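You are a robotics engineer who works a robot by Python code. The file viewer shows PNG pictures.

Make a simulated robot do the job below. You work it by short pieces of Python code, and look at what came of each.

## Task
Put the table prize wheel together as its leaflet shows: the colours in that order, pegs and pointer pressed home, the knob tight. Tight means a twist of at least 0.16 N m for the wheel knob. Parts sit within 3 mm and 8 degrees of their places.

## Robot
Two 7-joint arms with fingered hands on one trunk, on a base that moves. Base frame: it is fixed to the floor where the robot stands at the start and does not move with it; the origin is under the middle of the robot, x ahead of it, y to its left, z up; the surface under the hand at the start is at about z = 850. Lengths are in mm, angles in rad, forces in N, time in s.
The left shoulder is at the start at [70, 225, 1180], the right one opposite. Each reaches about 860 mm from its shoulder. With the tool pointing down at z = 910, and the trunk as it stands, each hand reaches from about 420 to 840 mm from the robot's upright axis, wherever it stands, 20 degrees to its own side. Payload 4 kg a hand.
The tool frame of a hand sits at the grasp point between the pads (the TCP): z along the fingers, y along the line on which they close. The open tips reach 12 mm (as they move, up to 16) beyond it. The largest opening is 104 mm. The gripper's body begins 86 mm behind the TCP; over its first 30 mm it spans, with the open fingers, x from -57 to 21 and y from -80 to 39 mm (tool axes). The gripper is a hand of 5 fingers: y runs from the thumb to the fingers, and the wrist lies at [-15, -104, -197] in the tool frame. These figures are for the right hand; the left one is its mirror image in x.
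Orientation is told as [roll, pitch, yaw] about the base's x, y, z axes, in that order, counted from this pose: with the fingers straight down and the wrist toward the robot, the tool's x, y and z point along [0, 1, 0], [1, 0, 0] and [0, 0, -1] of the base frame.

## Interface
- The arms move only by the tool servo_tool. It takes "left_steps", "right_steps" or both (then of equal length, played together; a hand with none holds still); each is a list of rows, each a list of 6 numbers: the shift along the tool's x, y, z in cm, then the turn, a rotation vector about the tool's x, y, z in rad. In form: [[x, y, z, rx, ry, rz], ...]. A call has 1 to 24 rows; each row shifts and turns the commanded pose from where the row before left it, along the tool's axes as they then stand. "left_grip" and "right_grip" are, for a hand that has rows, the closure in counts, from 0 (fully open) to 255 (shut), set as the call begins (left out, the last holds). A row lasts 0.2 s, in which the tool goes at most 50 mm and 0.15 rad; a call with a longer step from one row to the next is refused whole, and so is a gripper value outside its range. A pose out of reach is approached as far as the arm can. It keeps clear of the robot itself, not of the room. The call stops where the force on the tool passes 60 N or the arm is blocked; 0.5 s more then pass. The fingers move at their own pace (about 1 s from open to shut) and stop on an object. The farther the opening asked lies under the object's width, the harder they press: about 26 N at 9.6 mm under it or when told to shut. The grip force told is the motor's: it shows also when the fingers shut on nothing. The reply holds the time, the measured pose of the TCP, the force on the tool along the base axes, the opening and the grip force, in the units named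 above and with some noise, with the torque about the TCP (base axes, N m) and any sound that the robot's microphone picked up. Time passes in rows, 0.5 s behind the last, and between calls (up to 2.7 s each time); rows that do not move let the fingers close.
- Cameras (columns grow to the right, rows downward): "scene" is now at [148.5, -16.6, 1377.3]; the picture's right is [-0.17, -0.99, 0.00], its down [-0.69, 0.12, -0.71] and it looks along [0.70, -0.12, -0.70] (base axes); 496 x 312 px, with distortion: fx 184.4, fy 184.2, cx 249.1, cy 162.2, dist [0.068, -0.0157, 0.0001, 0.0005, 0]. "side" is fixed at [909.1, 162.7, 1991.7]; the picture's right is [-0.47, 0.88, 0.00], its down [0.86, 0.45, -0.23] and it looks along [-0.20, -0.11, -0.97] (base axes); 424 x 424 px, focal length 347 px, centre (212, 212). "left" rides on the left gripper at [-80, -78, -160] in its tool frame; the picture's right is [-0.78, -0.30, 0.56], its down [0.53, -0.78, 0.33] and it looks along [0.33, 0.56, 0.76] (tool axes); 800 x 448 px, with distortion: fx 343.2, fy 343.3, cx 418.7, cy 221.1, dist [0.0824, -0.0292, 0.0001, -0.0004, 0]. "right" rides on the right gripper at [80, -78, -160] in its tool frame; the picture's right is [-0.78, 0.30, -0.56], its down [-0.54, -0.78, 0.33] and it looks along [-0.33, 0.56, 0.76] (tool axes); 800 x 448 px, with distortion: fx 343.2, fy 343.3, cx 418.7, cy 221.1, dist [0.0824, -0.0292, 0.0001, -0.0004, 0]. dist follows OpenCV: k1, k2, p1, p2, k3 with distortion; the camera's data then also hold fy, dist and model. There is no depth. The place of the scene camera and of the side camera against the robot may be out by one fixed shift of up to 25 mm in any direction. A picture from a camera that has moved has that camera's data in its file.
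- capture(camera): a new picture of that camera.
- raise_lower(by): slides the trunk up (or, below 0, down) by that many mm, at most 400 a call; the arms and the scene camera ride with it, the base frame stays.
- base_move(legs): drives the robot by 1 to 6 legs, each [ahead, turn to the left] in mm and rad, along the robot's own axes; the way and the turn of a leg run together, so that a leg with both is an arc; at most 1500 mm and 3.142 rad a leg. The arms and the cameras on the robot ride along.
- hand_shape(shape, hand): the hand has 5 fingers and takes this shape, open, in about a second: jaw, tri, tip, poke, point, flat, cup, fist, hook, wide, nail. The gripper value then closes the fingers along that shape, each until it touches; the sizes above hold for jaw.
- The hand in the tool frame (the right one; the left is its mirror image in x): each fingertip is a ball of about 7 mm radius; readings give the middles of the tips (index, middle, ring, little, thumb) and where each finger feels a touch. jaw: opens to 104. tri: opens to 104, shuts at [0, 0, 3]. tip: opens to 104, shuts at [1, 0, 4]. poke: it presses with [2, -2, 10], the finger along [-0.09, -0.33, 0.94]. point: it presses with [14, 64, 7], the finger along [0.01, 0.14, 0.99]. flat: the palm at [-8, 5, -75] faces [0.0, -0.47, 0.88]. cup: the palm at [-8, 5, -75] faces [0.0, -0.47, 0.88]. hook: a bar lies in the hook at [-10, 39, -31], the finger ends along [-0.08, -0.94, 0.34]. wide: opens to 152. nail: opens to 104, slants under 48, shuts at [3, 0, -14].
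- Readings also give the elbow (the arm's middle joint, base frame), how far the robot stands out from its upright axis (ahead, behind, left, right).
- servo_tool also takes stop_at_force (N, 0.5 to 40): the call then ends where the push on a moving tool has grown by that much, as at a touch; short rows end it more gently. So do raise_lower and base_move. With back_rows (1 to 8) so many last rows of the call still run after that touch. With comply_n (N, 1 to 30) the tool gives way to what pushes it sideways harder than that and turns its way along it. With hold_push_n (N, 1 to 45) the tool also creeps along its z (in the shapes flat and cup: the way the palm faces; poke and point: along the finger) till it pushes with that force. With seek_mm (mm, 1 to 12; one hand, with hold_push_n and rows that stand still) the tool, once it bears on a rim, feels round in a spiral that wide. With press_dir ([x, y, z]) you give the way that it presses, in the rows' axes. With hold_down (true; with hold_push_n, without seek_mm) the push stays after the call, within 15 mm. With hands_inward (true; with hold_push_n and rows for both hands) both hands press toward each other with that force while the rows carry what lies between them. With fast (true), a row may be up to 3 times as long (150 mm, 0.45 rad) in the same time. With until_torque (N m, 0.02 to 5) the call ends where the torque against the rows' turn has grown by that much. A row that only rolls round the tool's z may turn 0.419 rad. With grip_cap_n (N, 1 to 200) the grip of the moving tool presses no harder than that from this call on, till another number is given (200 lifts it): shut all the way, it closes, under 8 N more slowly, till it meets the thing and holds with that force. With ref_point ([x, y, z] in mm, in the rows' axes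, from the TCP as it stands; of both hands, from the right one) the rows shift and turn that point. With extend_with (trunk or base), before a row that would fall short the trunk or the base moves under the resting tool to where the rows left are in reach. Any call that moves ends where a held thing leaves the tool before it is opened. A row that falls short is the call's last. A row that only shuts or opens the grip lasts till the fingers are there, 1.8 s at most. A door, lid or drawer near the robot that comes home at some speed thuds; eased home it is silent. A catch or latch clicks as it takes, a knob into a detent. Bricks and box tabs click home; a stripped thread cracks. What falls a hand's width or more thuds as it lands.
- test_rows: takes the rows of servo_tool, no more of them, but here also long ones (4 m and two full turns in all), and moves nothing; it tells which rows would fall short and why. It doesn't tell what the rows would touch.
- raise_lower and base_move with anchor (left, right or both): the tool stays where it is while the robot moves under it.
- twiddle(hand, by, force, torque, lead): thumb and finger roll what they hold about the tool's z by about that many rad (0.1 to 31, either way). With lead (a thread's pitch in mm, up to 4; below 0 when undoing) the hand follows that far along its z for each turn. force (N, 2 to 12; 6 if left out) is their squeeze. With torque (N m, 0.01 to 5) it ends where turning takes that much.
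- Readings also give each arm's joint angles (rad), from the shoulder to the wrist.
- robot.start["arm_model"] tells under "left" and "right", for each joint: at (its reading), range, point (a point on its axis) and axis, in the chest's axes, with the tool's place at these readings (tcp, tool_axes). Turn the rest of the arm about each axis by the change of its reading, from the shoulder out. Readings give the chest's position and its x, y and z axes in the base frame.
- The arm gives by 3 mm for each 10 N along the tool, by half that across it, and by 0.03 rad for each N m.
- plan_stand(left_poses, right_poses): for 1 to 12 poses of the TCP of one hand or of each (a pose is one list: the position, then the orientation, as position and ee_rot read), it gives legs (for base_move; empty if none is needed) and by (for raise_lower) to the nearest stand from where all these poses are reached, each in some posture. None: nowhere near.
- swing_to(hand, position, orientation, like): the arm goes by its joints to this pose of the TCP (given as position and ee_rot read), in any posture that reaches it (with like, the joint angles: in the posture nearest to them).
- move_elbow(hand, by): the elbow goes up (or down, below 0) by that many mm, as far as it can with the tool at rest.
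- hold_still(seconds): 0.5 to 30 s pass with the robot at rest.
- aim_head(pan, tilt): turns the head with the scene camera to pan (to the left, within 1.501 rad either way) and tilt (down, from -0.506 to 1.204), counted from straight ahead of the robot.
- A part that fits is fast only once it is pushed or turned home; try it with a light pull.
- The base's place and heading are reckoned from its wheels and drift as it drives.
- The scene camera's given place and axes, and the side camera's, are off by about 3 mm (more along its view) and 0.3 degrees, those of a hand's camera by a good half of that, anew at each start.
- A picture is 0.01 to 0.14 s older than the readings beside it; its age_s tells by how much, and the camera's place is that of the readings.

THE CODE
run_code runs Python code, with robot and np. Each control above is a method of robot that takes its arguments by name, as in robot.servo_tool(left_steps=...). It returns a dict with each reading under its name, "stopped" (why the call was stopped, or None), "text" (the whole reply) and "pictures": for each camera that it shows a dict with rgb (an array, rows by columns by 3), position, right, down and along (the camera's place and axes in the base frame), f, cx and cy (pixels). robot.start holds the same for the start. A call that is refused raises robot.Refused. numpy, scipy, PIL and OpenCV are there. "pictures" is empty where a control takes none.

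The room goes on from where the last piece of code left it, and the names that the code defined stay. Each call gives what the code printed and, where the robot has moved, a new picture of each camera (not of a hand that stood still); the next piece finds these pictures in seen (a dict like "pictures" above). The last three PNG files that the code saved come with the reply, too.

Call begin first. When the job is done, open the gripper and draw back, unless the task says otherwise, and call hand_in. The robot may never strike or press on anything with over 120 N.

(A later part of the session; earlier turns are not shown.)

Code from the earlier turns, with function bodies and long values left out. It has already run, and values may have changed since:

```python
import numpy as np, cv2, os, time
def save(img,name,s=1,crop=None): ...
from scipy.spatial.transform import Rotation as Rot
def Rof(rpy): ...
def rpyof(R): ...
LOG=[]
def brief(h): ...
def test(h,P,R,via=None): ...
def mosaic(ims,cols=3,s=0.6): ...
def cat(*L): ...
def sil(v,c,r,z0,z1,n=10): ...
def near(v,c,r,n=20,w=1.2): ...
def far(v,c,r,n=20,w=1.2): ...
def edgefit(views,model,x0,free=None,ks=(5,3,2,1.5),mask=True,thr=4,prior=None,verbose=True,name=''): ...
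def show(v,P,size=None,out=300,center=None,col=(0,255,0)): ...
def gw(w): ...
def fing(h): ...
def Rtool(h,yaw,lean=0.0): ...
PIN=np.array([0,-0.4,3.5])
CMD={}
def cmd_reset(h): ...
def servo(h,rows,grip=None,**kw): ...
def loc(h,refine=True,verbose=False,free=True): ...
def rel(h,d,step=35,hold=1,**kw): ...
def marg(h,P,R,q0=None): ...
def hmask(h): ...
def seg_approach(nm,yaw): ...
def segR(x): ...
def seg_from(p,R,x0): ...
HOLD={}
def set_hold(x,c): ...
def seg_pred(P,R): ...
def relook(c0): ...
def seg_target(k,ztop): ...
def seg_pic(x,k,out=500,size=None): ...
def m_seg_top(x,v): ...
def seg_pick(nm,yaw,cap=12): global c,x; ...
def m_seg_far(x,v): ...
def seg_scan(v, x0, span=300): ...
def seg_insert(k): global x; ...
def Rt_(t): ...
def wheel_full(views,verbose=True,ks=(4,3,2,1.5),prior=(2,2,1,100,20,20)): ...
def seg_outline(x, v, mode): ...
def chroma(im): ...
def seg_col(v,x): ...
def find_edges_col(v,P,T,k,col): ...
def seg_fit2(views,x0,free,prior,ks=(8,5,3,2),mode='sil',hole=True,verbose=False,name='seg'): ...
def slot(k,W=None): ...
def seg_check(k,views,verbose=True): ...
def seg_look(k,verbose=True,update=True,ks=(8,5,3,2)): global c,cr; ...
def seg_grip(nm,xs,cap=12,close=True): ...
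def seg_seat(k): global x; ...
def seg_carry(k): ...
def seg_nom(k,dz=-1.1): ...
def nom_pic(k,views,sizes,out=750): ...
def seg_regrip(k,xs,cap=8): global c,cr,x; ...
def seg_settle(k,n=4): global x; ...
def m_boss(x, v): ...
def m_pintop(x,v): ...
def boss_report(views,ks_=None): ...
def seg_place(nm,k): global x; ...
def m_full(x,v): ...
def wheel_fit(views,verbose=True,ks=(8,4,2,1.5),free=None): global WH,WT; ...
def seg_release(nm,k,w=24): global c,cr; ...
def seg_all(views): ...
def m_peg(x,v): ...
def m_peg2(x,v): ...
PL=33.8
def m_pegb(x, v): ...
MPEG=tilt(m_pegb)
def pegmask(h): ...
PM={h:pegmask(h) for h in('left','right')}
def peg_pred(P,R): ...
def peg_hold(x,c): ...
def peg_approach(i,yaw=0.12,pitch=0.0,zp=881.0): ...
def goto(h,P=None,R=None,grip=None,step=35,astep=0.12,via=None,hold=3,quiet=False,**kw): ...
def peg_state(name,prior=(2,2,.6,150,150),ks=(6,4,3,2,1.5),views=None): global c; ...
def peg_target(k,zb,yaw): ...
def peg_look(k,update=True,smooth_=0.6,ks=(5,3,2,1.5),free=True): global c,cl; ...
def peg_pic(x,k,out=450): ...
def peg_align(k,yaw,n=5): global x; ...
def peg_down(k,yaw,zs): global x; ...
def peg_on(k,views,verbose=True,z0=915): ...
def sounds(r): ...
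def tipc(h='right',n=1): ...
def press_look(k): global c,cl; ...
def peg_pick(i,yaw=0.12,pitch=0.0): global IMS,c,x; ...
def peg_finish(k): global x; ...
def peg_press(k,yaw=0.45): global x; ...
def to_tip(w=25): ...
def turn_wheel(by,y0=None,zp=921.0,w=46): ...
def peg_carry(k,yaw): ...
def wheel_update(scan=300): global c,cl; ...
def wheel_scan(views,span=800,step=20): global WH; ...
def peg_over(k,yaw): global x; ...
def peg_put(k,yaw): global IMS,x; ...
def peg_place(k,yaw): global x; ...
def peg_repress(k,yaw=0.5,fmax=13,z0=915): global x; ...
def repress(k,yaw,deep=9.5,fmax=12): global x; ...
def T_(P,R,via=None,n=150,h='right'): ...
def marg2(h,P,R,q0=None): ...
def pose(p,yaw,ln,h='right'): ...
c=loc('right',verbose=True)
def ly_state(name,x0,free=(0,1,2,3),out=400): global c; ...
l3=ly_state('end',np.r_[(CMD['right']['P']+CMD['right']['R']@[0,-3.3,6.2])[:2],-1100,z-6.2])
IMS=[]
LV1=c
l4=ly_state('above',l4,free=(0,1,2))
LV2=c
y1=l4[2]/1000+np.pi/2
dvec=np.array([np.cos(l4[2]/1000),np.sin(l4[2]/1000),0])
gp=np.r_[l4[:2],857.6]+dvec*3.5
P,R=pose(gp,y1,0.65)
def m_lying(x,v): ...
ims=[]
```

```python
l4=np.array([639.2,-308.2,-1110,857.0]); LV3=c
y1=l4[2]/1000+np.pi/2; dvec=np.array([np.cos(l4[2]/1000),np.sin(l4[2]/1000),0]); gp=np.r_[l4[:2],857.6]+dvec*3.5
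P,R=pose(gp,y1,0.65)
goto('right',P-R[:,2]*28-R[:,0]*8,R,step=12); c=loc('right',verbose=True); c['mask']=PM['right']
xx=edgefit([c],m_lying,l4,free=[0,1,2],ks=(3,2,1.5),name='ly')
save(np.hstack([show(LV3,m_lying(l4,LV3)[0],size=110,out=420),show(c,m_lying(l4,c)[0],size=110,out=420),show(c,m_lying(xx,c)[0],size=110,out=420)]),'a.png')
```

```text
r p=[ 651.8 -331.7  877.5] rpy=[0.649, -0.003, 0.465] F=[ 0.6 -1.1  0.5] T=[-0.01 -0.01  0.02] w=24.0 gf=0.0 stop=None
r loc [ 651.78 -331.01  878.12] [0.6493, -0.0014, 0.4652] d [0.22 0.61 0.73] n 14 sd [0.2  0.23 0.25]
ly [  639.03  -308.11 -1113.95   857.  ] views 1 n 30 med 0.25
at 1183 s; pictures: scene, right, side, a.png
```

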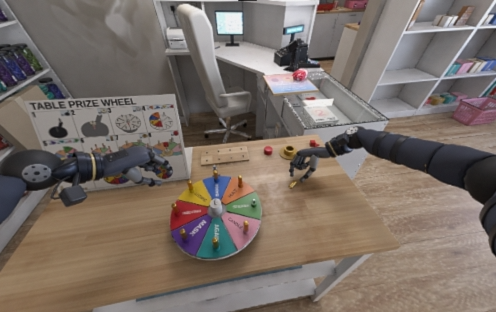

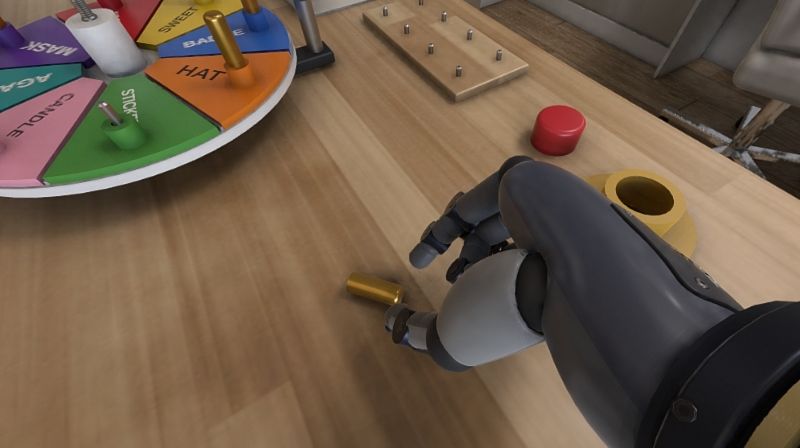

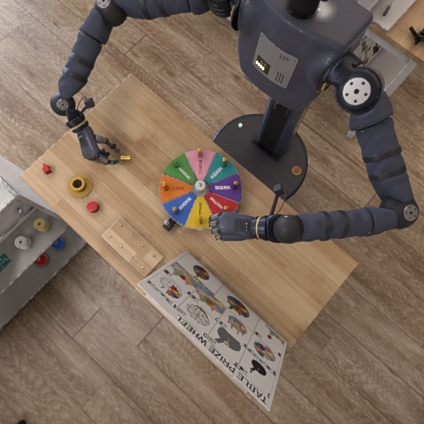

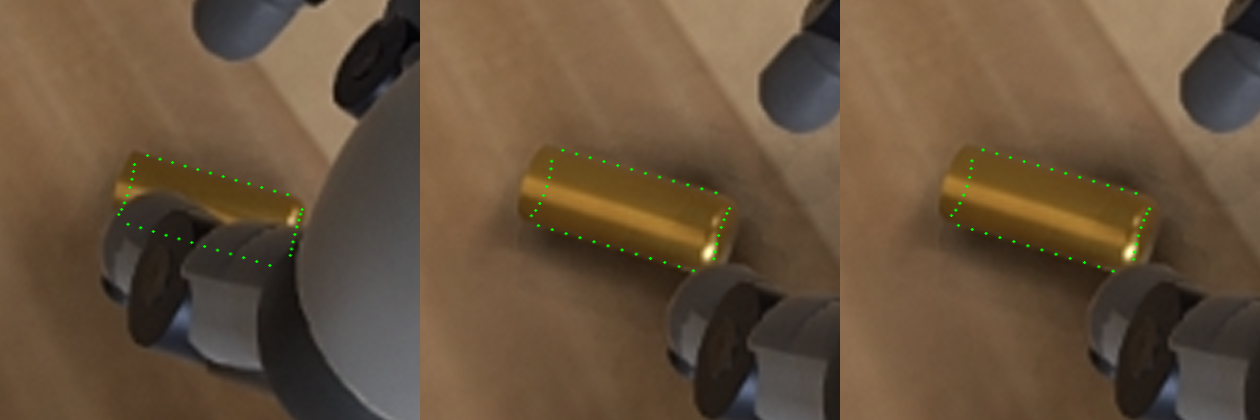

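```python
c['endside']=-1; l4=edgefit([c],m_lying,xx,free=[0,1,2],ks=(3,2,1.5),name='ly')
y1=l4[2]/1000+np.pi/2; dvec=np.array([np.cos(l4[2]/1000),np.sin(l4[2]/1000),0]); gp=np.r_[l4[:2],857.6]+dvec*3.5
R=Rof([0,-0.035,y1])@Rot.from_rotvec([0,0.65,0]).as_matrix(); P=gp-R@np.array([0.3,-0.8,3.5])
goto('right',P+[0,0,14],R,step=8,hold=1,quiet=True); loc('right',verbose=True)
goto('right',P+[0,0,4],R,step=4,hold=1,quiet=True,stop_at_force=3); loc('right',verbose=True); print(brief('right'))
r=goto('right',P+[0,0,-2.5],R,step=0.6,hold=2,stop_at_force=2.5)
def ly_state(name,x0,free=(0,1,2,3),out=400):
    global c
    c=loc('right',free=False); c['mask']=PM['right']; c['endside']=-1; x=edgefit([c],m_lying,x0,free=list(free),prior=(2,2,60,0.5),ks=(3,2,1.5),verbose=False); r=LOG[-1]
    ft=c['P']+np.array(r['right_fingertips'])[[0,4]]@c['R'].T
    it=c['R'].T@(np.array([x[0],x[1],x[3]])-c['P'])
    print(name,x.round(1),'in tool',it.round(2),'tcp',c['P'].round(1),'F',r['right_wrist_force'],'gf',r['right_grip_force'],'tips',r['right_fingertips'][0],r['right_fingertips'][4],'tipz',ft[:,2].round(1),'touch',(r.get('right_touch') or [0]*5)[::4])
    IMS.append(show(c,m_lying(x,c)[0],size=130,out=out)); return x
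IMS=[]; l5=ly_state('open',l4,free=(0,1,2))
save(np.hstack(IMS),'a.png')
```

```text
ly [  639.23  -308.45 -1104.98   857.  ] views 1 n 35 med 0.28
r loc [ 642.45 -315.21  874.9 ] [0.6512, -0.0353, 0.4635] d [0.21 0.63 0.46] n 11 sd [0.24 0.26 0.28]
r loc [ 641.4  -314.62  866.03] [0.6525, -0.035, 0.4643] d [0.26 0.32 0.21] n 9 sd [0.24 0.26 0.27]
r p=[ 640.8 -315.   866.2] rpy=[0.653, -0.036, 0.465] F=[ 0.1 -0.7  0.3] T=[-0.03 -0.01  0.  ] w=24.0 gf=0.1 stop=None
r p=[ 643.  -314.7  863.5] rpy=[0.653, -0.033, 0.464] F=[1.8 0.  0.4] T=[-0.02 -0.01  0.05] w=27.6 gf=0.1 stop=stopped in row 6 (right hand): the force on the tool changed by as much as was asked; the commanded pose now lies on the row's line, as far along as the tool got
open [  639.3  -308.6 -1099.    857. ] in tool [ 0.95 -1.11  8.92] tcp [ 642.8 -313.8  863.5] F [1.8, 0.0, 0.4] gf 0.1 tips [0.8, 18.8, 3.4] [0.9, -20.0, 1.6] tipz [861.9 862.2] touch [0, 0]
at 1187 s; pictures: scene, right, side, a.png
```

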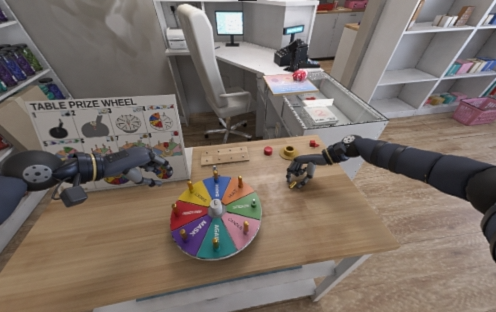

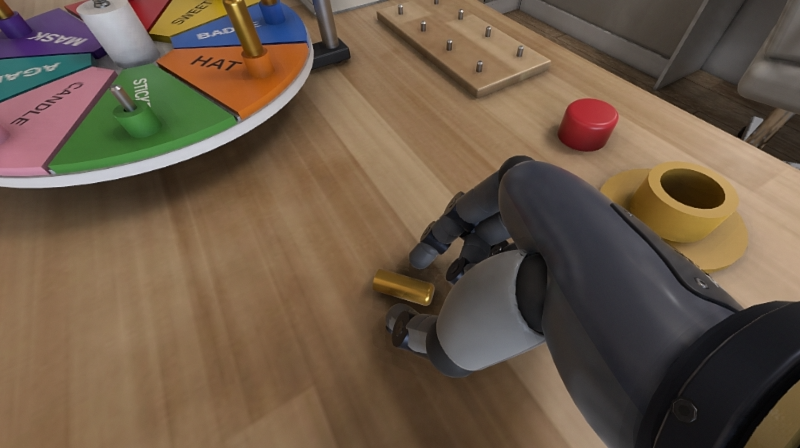

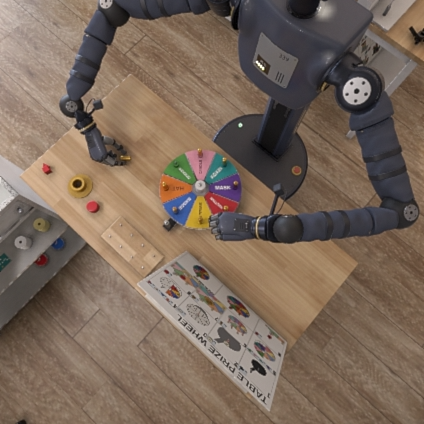

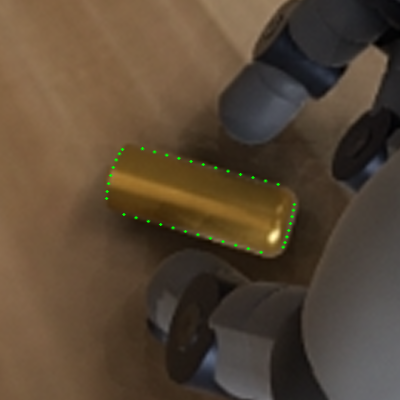

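```python
for i in range(4):
    r=goto('right',CMD['right']['P']+[0,0,-0.9],None,step=1,hold=3,quiet=True); c=loc('right',free=False)
    ft=c['P']+np.array(r['right_fingertips'])[[0,4]]@c['R'].T
    print(c['P'].round(1),r.get('right_mean force'),r['right_wrist_torque'],r['right_fingertips'][0],r['right_fingertips'][4],ft[:,2].round(1),r.get('right_touch'))
    if r.get('right_mean force',[0,0,0])[2]>3: break
```

```text
[ 643.6 -313.9  863.3] [0.13, -0.9, 2.67] [0.01, 0.02, 0.02] [0.8, 18.8, 3.4] [0.3, -19.5, 3.4] [861.7 860.1] [None, None, None, None, [-5.6, -22.6, 11.7]]
[ 643.7 -314.1  863.7] [-0.5, -1.2, 4.15] [-0.01, 0.09, 0.01] [0.8, 18.8, 3.4] [1.2, -20.6, 3.1] [862.1 861.3] [None, None, None, None, [-5.2, -21.5, 12.0]]
at 1189 s; pictures: scene, side
```

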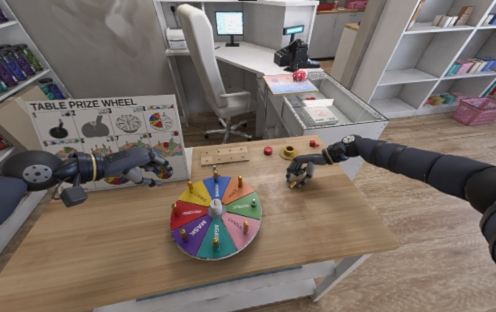

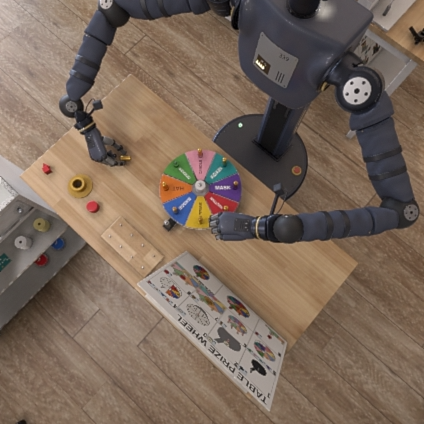

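```python
rel('right',[0,0,5],step=3,quiet=True); cmd_reset('right'); loc('right')
R=Rof([0,0.09,y1])@Rot.from_rotvec([0,0.65,0]).as_matrix(); gp=np.r_[639.3,-308.5,859.5]+dvec*3.5; P=gp-R@np.array([0.3,-0.6,3.2])
goto('right',P+[0,0,4],R,grip=gw(18),step=4,astep=0.04,hold=3,quiet=True,grip_cap_n=3.5); loc('right',verbose=True)
r=goto('right',P+[0,0,-2.5],R,step=0.6,hold=2,stop_at_force=2.5)
IMS=[]; l5=ly_state('open',l5,free=(0,1,2)); print(LOG[-1].get('right_touch'))
save(np.hstack(IMS),'a.png')
```

```text
r loc [ 643.65 -312.57  866.19] [0.6495, 0.094, 0.4704] d [-0.21  0.75  0.34] n 11 sd [0.21 0.22 0.26]
r p=[ 643.2 -312.6  863.5] rpy=[0.649, 0.092, 0.47] F=[0.4 0.1 3.4] T=[ 0.04 -0.01 -0.01] w=16.3 gf=0.0 stop=stopped in row 11 (right hand): the force on the tool changed by as much as was asked; the commanded pose now lies on the row's line, as far along as the tool got
open [  639.5  -308.  -1105.5   857. ] in tool [ 0.24 -0.62  8.79] tcp [ 643.1 -312.3  863.8] F [0.4, 0.1, 3.4] gf 0.0 tips [-0.2, 14.7, 3.4] [0.5, -16.9, 3.4] tipz [859.6 862.9] touch [[-4.9, 15.8, 11.0], None]
[[-4.9, 15.8, 11.0], None, None, None, None]
at 1194 s; pictures: scene, right, side, a.png
```

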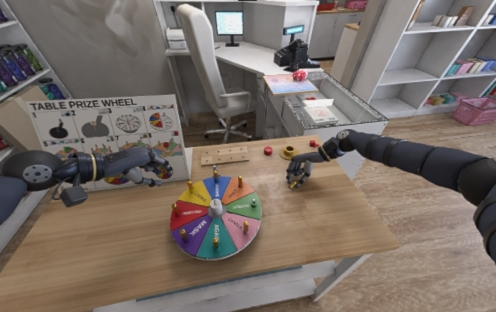

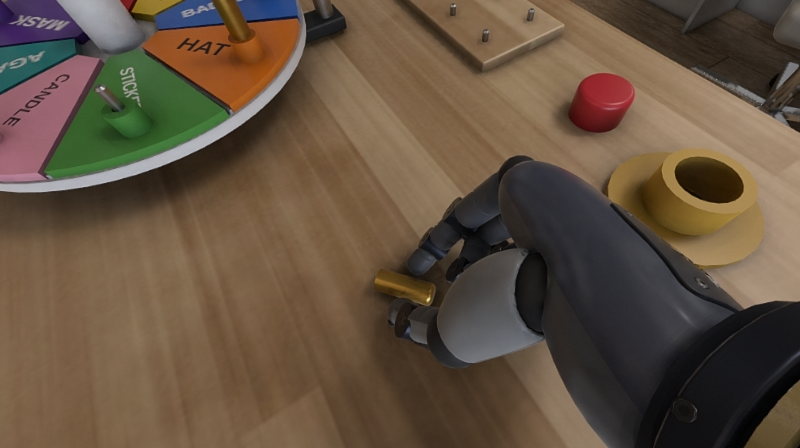

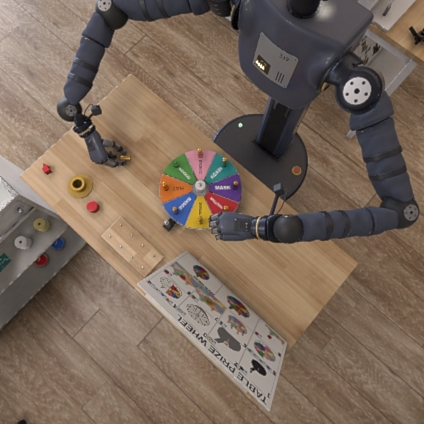

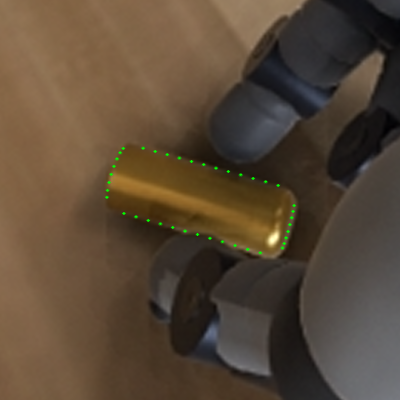

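```python
rel('right',[0,0,3],step=3,quiet=True); cmd_reset('right'); loc('right')
R=Rof([0,0.02,y1])@Rot.from_rotvec([0,0.65,0]).as_matrix(); gp=np.r_[639.4,-308.3,860.6]+dvec*3.5; P=gp-R@np.array([0.3,-0.9,3.2])
goto('right',P+[0,0,2.5],R,step=4,astep=0.04,hold=2,quiet=True); loc('right',verbose=True)
r=goto('right',P+[0,0,-2.0],R,step=0.5,hold=2,stop_at_force=2.0)
IMS=[]; l5=ly_state('open',l5,free=(0,1,2))
servo('right',[[0]*6]*6,255,grip_cap_n=3.5); l6=ly_state('shut',l5,free=(0,1,2))
rel('right',[0,0,2.5],step=1,quiet=True); l7=ly_state('up',l6+[0,0,0,2])
servo('right',[[0]*6]*12); l7=ly_state('wait',l7)
save(mosaic(IMS,4,0.85),'a.png')
```

```text
r loc [ 643.73 -312.53  865.42] [0.6492, 0.0173, 0.4686] d [-0.73  1.13  0.54] n 9 sd [0.26 0.27 0.26]
r p=[ 644.3 -311.9  862.5] rpy=[0.649, 0.018, 0.469] F=[0.7 0.  0.5] T=[0.04 0.01 0.02] w=17.6 gf=0.0 stop=stopped in row 10 (right hand): the force on the tool changed by as much as was asked; the commanded pose now lies on the row's line, as far along as the tool got
open [  639.7  -307.9 -1104.1   857. ] in tool [ 0.5  -2.26  7.23] tcp [ 643.9 -311.1  862.4] F [0.7, 0.0, 0.5] gf 0.0 tips [0.1, 16.0, 3.7] [0.5, -16.9, 3.4] tipz [859.3 860.3] touch [[-5.6, 17.5, 11.6], None]
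shut [  639.9  -308.  -1074.9   857. ] in tool [ 0.04 -1.1   6.8 ] tcp [ 642.8 -311.1  862.4] F [-0.2, -0.1, 0.2] gf 2.7 tips [1.2, 11.5, 3.9] [-0.3, -12.4, 2.4] tipz [859.8 860.5] touch [[0.0, 6.1, 4.8], [-1.8, -6.9, 4.2]]
up [  639.4  -310.  -1061.9   861.6] in tool [ 0.69 -2.09  4.44] tcp [ 642.8 -311.9  864.6] F [-0.1, -0.5, -0.9] gf 2.6 tips [1.2, 11.5, 3.9] [-0.3, -12.4, 2.4] tipz [862.1 862.8] touch [[0.4, 5.7, 5.5], [-0.9, -5.5, 4.6]]
wait [  639.4  -309.7 -1092.8   861.7] in tool [ 1.05 -2.    4.45] tcp [ 642.8 -311.9  864.5] F [-0.2, -0.2, -0.4] gf 3.1 tips [1.2, 11.5, 3.9] [1.4, -12.8, 3.5] tipz [862.  862.8] touch [[0.1, 6.1, 4.9], [-0.5, -6.1, 3.8]]
at 1203 s; pictures: scene, right, side, a.png
```

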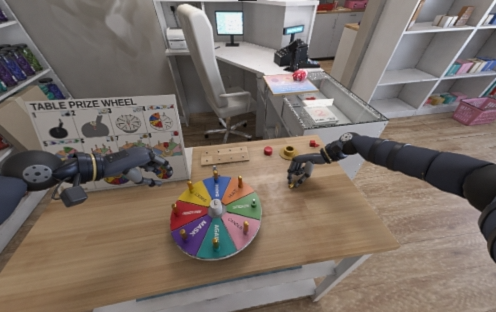

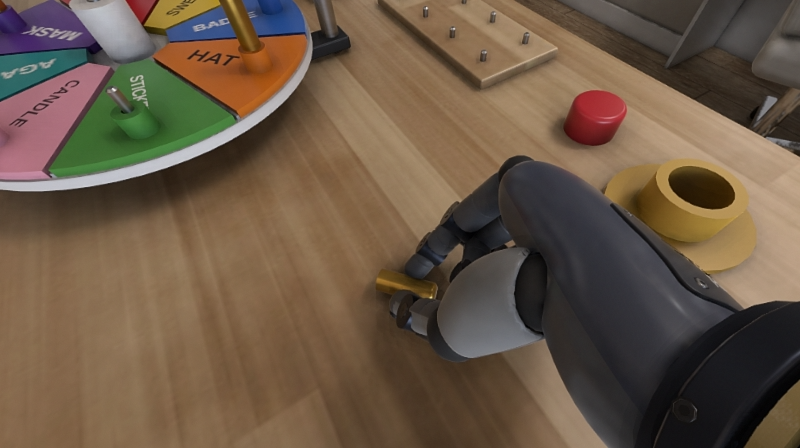

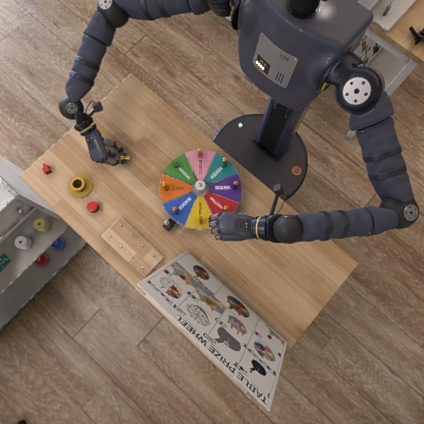

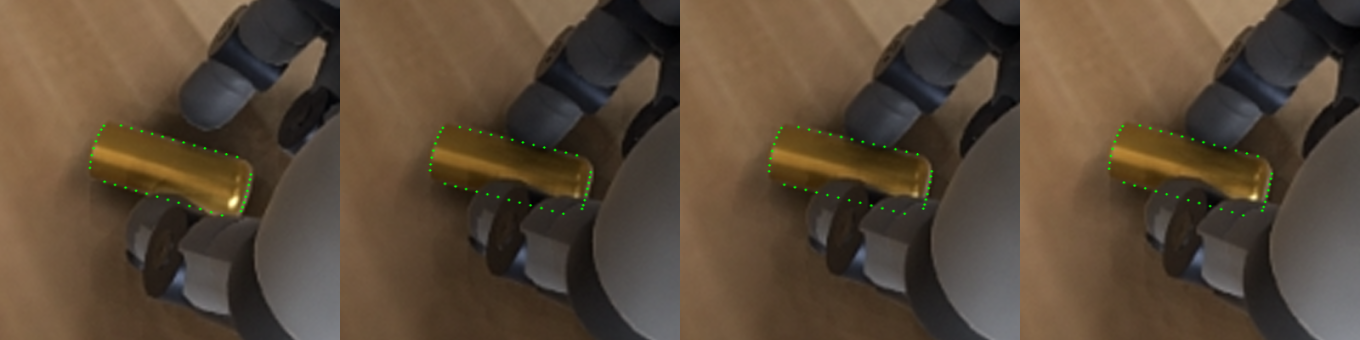

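```python
Rc0=CMD['right']['R'].copy(); a_=-1.085; dv=np.array([np.cos(a_),np.sin(a_),0]); ax_t=Rc0.T@dv; cen_t=np.array([0.2,-1.1,6.6])
HOLD['ax']=ax_t; HOLD['p']=cen_t-ax_t*PL/2; print(HOLD['p'],HOLD['ax'])
# final rotation: minimal turn that takes the peg axis to vertical
w=np.cross(dv,[0,0,1]); w=w/np.linalg.norm(w)*np.pi/2
cen0=CMD['right']['P']+Rc0@cen_t; way=[]; n=22
for i in range(1,n+1):
    s=(1-np.cos(np.pi*i/n))/2; Ri=Rot.from_rotvec(w*s).as_matrix()@Rc0; th=s*np.pi/2
    zc=850.7+PL/2*np.sin(th)+6.33*np.cos(th)+3+4*min(1,i/4)
    way.append((np.r_[cen0[:2],zc]-Ri@cen_t,Ri))
print(rpyof(way[-1][1]),way[-1][0],T_(*way[-1],via=way[3:-1:4]))
goto('right',*way[-1],via=way[:-1],astep=0.145,hold=2,stop_at_force=6)
IMS=[]; x=peg_state('upright',prior=(1.5,1.5,1.5,80,80),ks=(4,3,2,1.5)); save(np.hstack(IMS),'a.png',s=1.5)
```

```text
[13.659 -1.384 16.817] [-0.796  0.017 -0.605]
[-0.921 -0.017  0.468] [ 639.965 -303.69   878.768] ok
r p=[ 640.1 -305.6  878.5] rpy=[-0.917, -0.015, 0.466] F=[-0.3 -0.9 -0.6] T=[0.   0.   0.04] w=8.7 gf=2.8 stop=None
upright bottom [ 641.4 -309.6  856.7] tilt [51. 45.] in tool [14.09 -1.29 17.08] [-0.831  0.032 -0.556] gf 2.8 tips [1.2, 11.5, 3.9] [0.0, -12.4, 3.1] touch [[-0.1, 5.9, 5.2], [-1.4, -6.1, 5.7]]
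at 1208 s; pictures: scene, right, side, a.png
```

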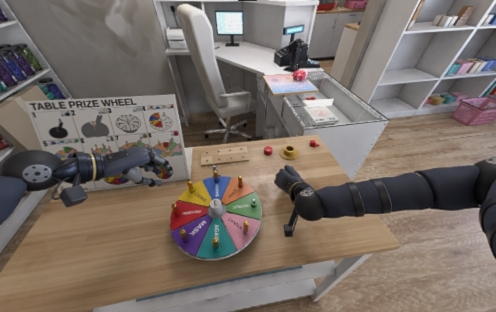

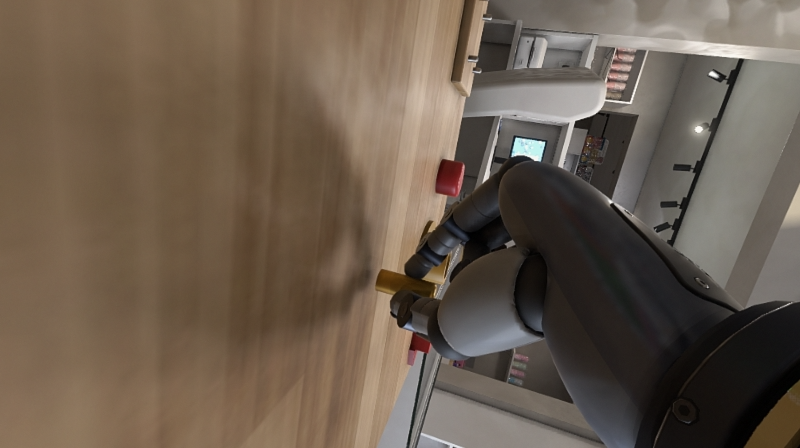

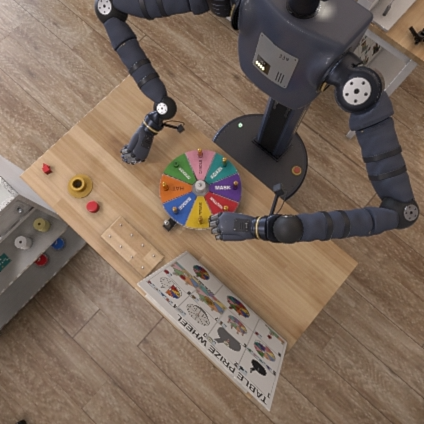

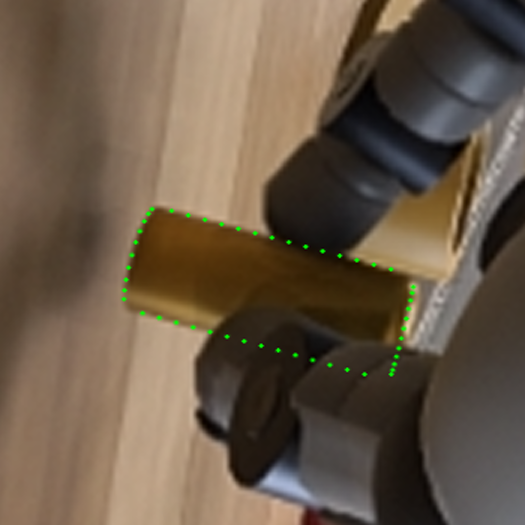

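```python
r=goto('right',CMD['right']['P']+[0,0,-4],None,step=1.5,hold=1,stop_at_force=2.0,quiet=True)
r=goto('right',CMD['right']['P']+[0,0,-4],None,step=0.5,hold=3,stop_at_force=2.0)
IMS=[]; x=peg_state('down',prior=(1.5,1.5,1.5,80,80),ks=(4,3,2,1.5)); print(LOG[-1].get('right_mean force'))
save(np.hstack(IMS),'a.png',s=1.5)
```

```text
r p=[ 638.8 -302.1  871.9] rpy=[-0.917, -0.016, 0.466] F=[-0.6 -0.4  0.5] T=[-0.04 -0.04 -0.03] w=8.7 gf=3.3 stop=stopped in row 8 (right hand): the force on the tool changed by as much as was asked; the commanded pose now lies on the row's line, as far along as the tool got
down bottom [ 640.2 -308.2  850.1] tilt [39. 57.] in tool [13.54 -1.58 16.89] [-0.828  0.049 -0.559] gf 3.3 tips [1.2, 11.5, 3.9] [0.0, -12.4, 3.1] touch [[-0.2, 6.2, 5.3], [-1.7, -6.2, 3.8]]
None
at 1211 s; pictures: scene, right, side, a.png
```

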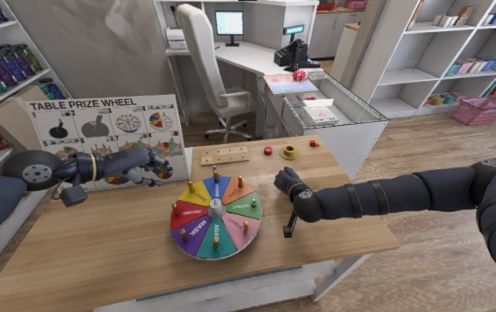

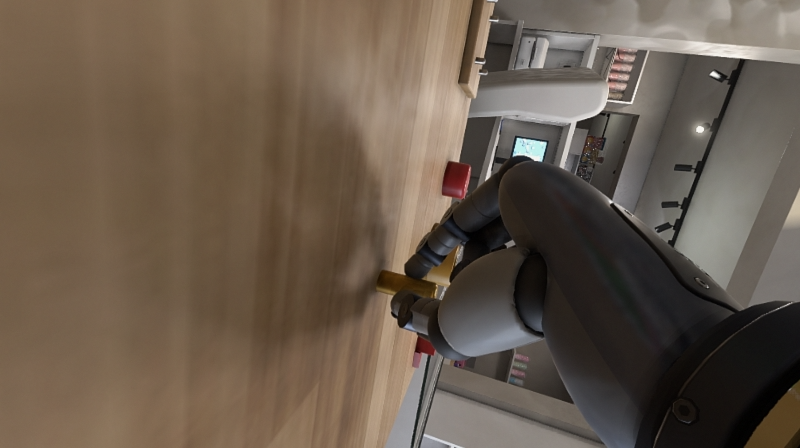

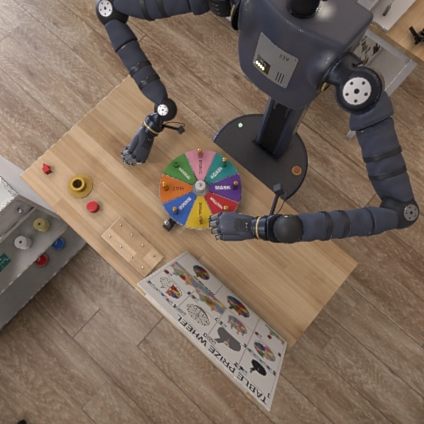

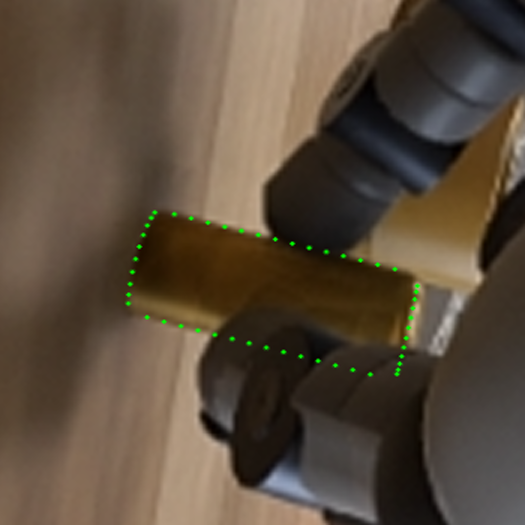

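```python
servo('right',[[0]*6]*5,gw(30)); c=loc('right',free=False); c['mask']=PM['right']
xs_=edgefit([c],MPEG,np.r_[x[:2],850.7,0,0],prior=(2,2,.5,30,30),ks=(4,3,2,1.5),name='stand'); SV=[c]
save(show(c,MPEG(xs_,c)[0],size=130,out=500),'a.png')
```

```text
stand [ 639.87 -308.08  850.58   41.31   62.  ] views 1 n 48 med 0.17
at 1213 s; pictures: scene, right, side, a.png
```

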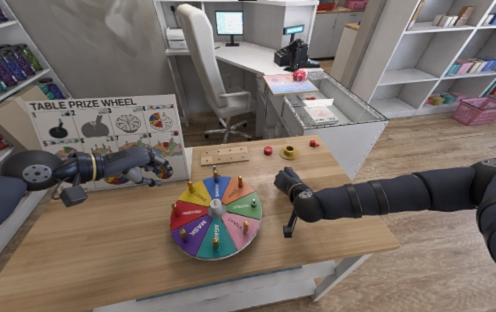

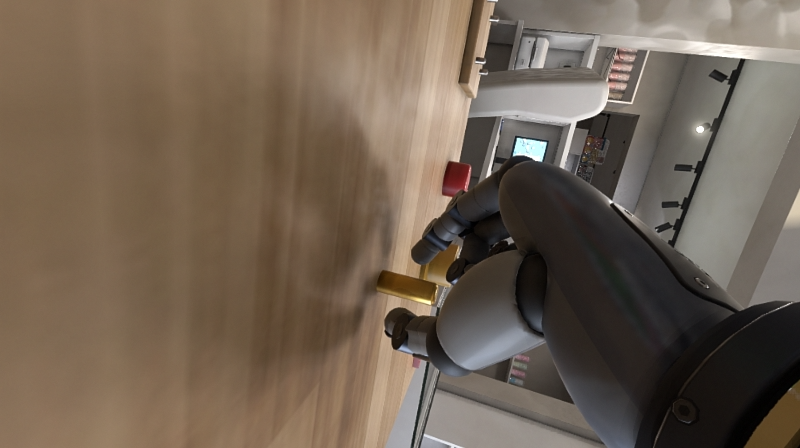

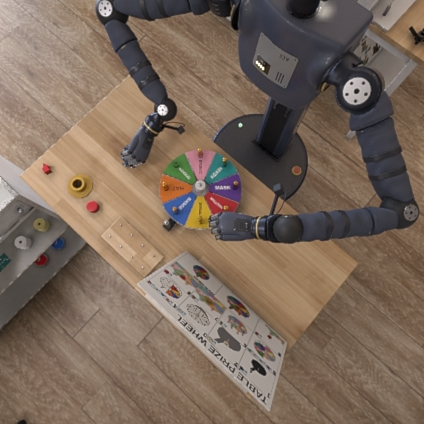

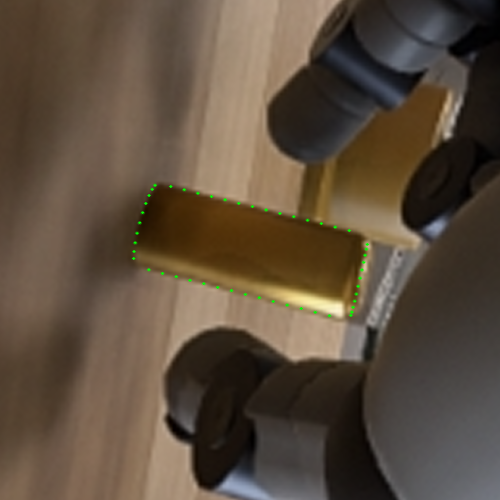

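```python
R=CMD['right']['R']; goto('right',CMD['right']['P']-R[:,2]*25+[0,0,5],None,step=6,hold=0,quiet=True); rel('right',[0,0,30],step=15,hold=0,quiet=True)
zp=870.9; R=Rof([0,-0.05,0.3]); P=np.r_[xs_[:2],zp]-R@PIN
goto('right',P+[0,0,45],R,grip=gw(25),via=[(P+[0,0,55],Rtool('right',0.4,-0.5))]); c=loc('right',verbose=True); c['mask']=PM['right']; SV.append(c)
xs_=edgefit(SV,MPEG,np.r_[xs_[:2],850.7,0,0],free=[0,1],ks=(6,4,3,2,1.5),name='stand')
P=np.r_[xs_[:2],zp]-R@PIN
goto('right',P+[0,0,28],R,step=10,hold=1,quiet=True); loc('right')
r=goto('right',P,R,step=4,stop_at_force=2.5,hold=1,quiet=True)
for j in range(3):
    c=loc('right'); c['mask']=PM['right']
    x=edgefit([c],MPEG,[*xs_[:2],850.7,0,0],free=[0,1],ks=(4,3,2,1.5),verbose=False); off=c['R'].T@(np.r_[x[:2],zp]-c['P'])-PIN; print(x[:2].round(2),off.round(2))
    if (abs(off[0])<0.5 and abs(off[1])<0.7) or j==2: break
    goto('right',CMD['right']['P']+c['R']@(off*[.8,.8,.5]),R,hold=1,quiet=True)
print(fing('right'))
save(np.hstack([show(v,MPEG(x,v)[0],size=130,out=400) for v in SV+[c]]),'a.png')
```

```text
r p=[ 641.5 -309.9  920. ] rpy=[-0.004, -0.049, 0.301] F=[ 0.6 -1.1 -0.7] T=[0.   0.02 0.  ] w=26.4 gf=0.1 stop=None
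r loc [ 641.33 -309.56  919.94] [-0.0046, -0.0499, 0.3029] d [ 0.28  0.15 -0.02] n 37 sd [0.21 0.15 0.25]
stand [ 641.64 -309.64  850.7     0.      0.  ] views 2 n 89 med 0.25
[ 641.82 -309.67] [-0.97 -0.38 -0.6 ]
[ 641.89 -309.66] [-0.33  0.21 -0.87]
tips=[[0.3, 18.7, 4.0], [-9.1, -4.4, -47.3], [-24.9, -6.5, -56.2], [-37.7, -7.3, -62.7], [-0.2, -20.4, 2.7]] touch=None
at 1221 s; pictures: scene, right, side, a.png
```

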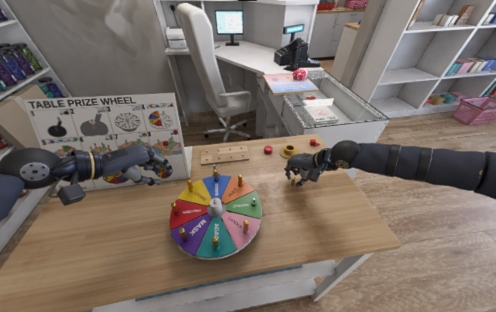

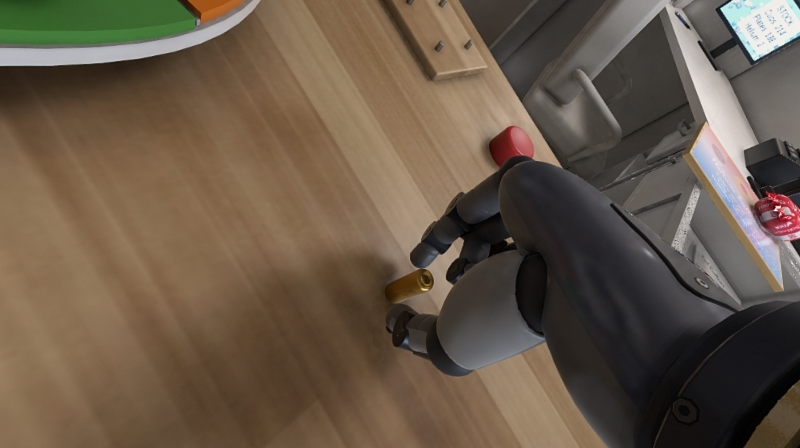

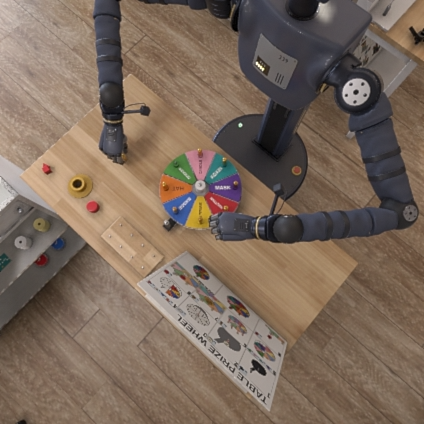

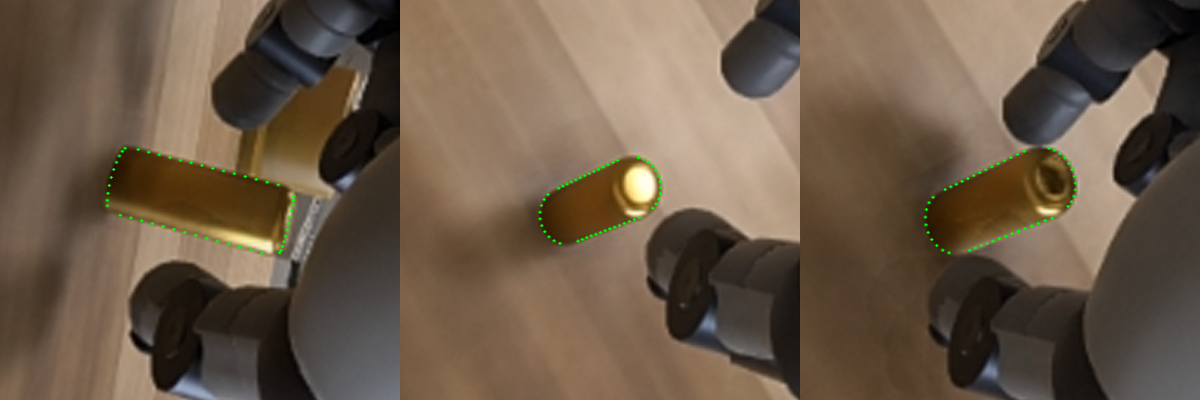

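```python
peg_hold(x,c); IMS=[]
servo('right',[[0]*6]*6,255,grip_cap_n=3.5); x=peg_state('gripped',prior=(2,2,.2,100,100))
rel('right',[0,0,5],step=2,quiet=True); x=peg_state('up 5',prior=(2,2,.2,100,100))
save(mosaic(IMS,2,1),'a.png')
```

```text
gripped bottom [ 641.2 -309.9  850.8] tilt [ 22. -44.] in tool [-0.27 -2.21 22.74] [-0.002  0.002 -1.   ] gf 2.9 tips [0.5, 10.1, 4.3] [0.6, -13.7, 3.6] touch [[-0.4, 5.0, 4.0], [0.6, -8.4, 3.3]]
up 5 bottom [ 641.3 -310.8  857. ] tilt [ 21. -78.] in tool [-0.51 -1.73 22.75] [ 0.01  -0.029 -1.   ] gf 3.6 tips [0.5, 10.1, 4.3] [0.6, -13.7, 3.6] touch [[0.2, 5.5, 4.1], [-0.3, -8.0, 3.7]]
at 1224 s; pictures: scene, right, side, a.png
```

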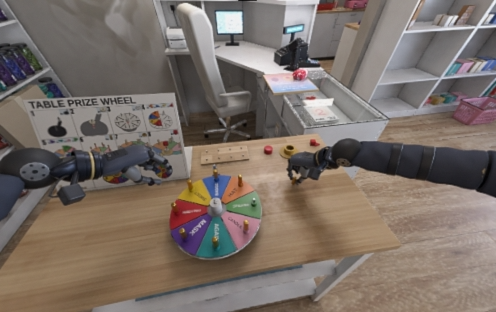

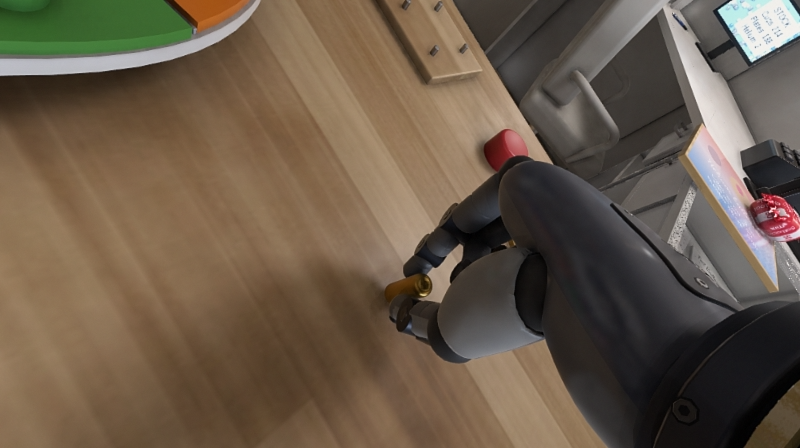

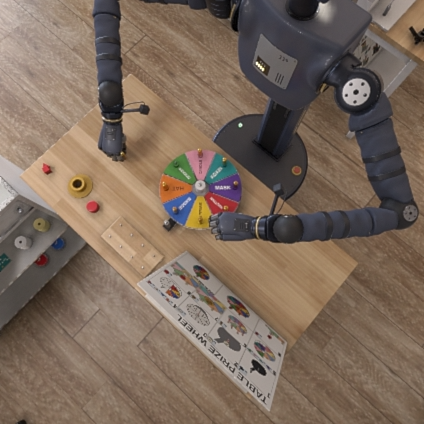

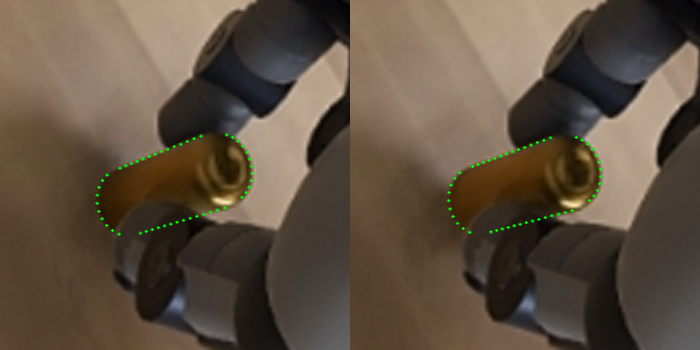

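```python
print(slot(0)); ok=peg_place(0,0.4); print(ok)
```

```text
(array([ 593.493, -129.761,  895.242]), np.float64(4.42203291992117))
   zb=940.2 off=[-1.05  0.73] tilt=[-14.  46.] ph=4422 intool=[-0.09 -2.44 23.13] F=[ 0.3 -0.4 -1.5] gf=3.6 n=26,39
   zb=933.2 off=[ 0.21 -1.05] tilt=[-20.  26.] ph=4421 intool=[-0.75 -2.8  22.7 ] F=[ 0.4  0.6 -0.2] gf=4.3 n=20,37
   zb=927.5 off=[-1.17 -0.12] tilt=[-7. 17.] ph=4423 intool=[-0.9  -2.62 23.1 ] F=[ 0.7 -0.5 -0.1] gf=3.6 n=24,35
   zb=929.4 off=[-0.27  0.21] tilt=[-4.  4.] ph=4421 intool=[-0.88 -2.64 22.85] F=[-1.1 -0.3 -0.4] gf=4.1 n=30,35
   zb=925.6 off=[ 0.05 -0.27] tilt=[-33.  -8.] ph=4421 intool=[-1.56 -2.69 22.92] F=[-0.2 -0.9  0.3] gf=3.4 n=30,32
   zb=923.9 off=[0.13 0.03] tilt=[-19.  -5.] ph=4418 intool=[-0.94 -2.93 22.08] F=[-0.2  0.3  1.3] gf=3.9 n=25,39
   zb=921.9 off=[ 0.41 -0.1 ] tilt=[ 43. -28.] ph=4418 intool=[-0.7  -2.24 22.14] F=[0.1 0.3 2.3] gf=3.5 n=32,40
   zb=918.7 off=[0.36 0.  ] tilt=[ 31. -35.] ph=4417 intool=[-0.75 -2.24 21.86] F=[ 0.3 -0.6  2.9] gf=4.1 n=25,34
   zb=917.7 off=[ 0.34 -0.51] tilt=[ 30. -21.] ph=4415 intool=[-1.46 -1.97 21.47] F=[0.4 0.  4.1] gf=3.0 n=24,34
depth 7.7 on True
   wheel [ 625.35  -22.42  894.72 4412.29   -0.96   -0.04]
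   colour score 0.055 moved -3
   peg 0: gap 5.71 off [ 0.34 -0.33] tilt [  8. -15.]
True
at 1244 s; pictures: scene, right, side, a.png
```

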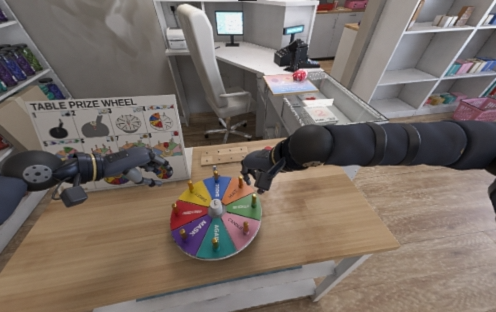

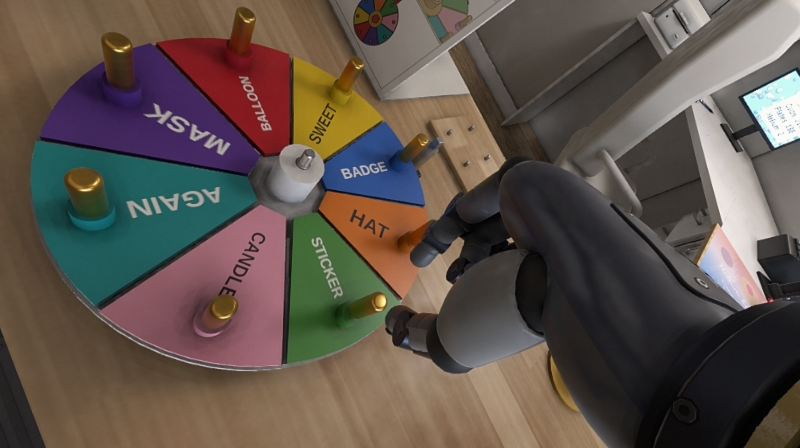

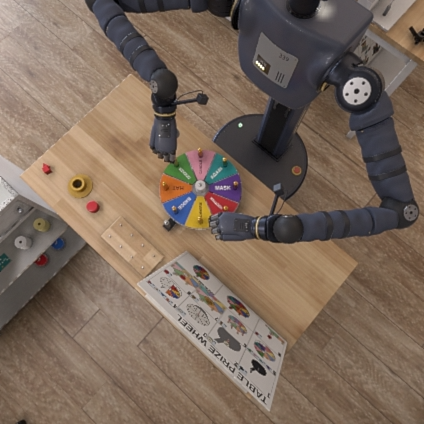

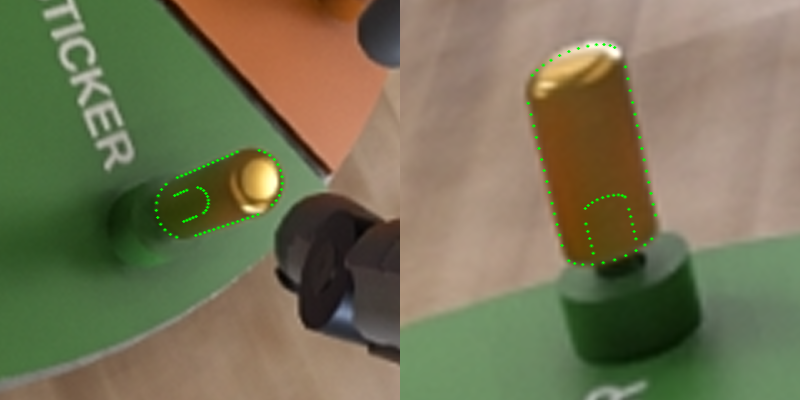

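```python
ok=peg_press(0,0.4); print(ok)
if ok: repress(0,0.4)
save(peg_pic(x,0,400),'a.png')
```

```text
wheel [ 625.49  -22.57  894.7  4412.93   -0.73   -0.17]
   colour score 0.055 moved 1
   peg 0: gap 5.51 off [ 0.27 -0.46] tilt [  3. -16.]
   F=[-0.08, 0.26, 6.72] gap=0.31 pegtop=946.4 tcpz=957.1 tip-peg=[-3.6 -0.7  7.6] wheel=[ 625.4  -22.2  895.1 4420.3   12.2   -3.9] ['heard: snap']
   wheel [ 625.49  -22.5   894.74 4438.65   -1.41   -0.42]
   colour score 0.055 moved 18
   peg 0: gap 0.33 off [ 0.12 -0.39] tilt [-19.  16.]
pressed 0 ['heard: snap']
True
   wheel [ 625.56  -22.32  894.89 4437.39   -1.06    0.39]
   colour score 0.054 moved -1
[]
   F=[0.36, 0.3, 8.37] gap=0.09 pegtop=945.4 tcpz=955.5 tip-peg=[-2.3  1.2  7.6] wheel=[ 625.7  -22.5  894.8 4424.1   16.2   -6.4] []
   wheel [ 625.24  -22.51  894.76 4474.72   -2.21   -0.09]
   colour score 0.054 moved 51
   peg 0: gap 0.07 off [ 0.28 -0.27] tilt [-7.  5.]
at 1264 s; pictures: scene, right, side, a.png
```

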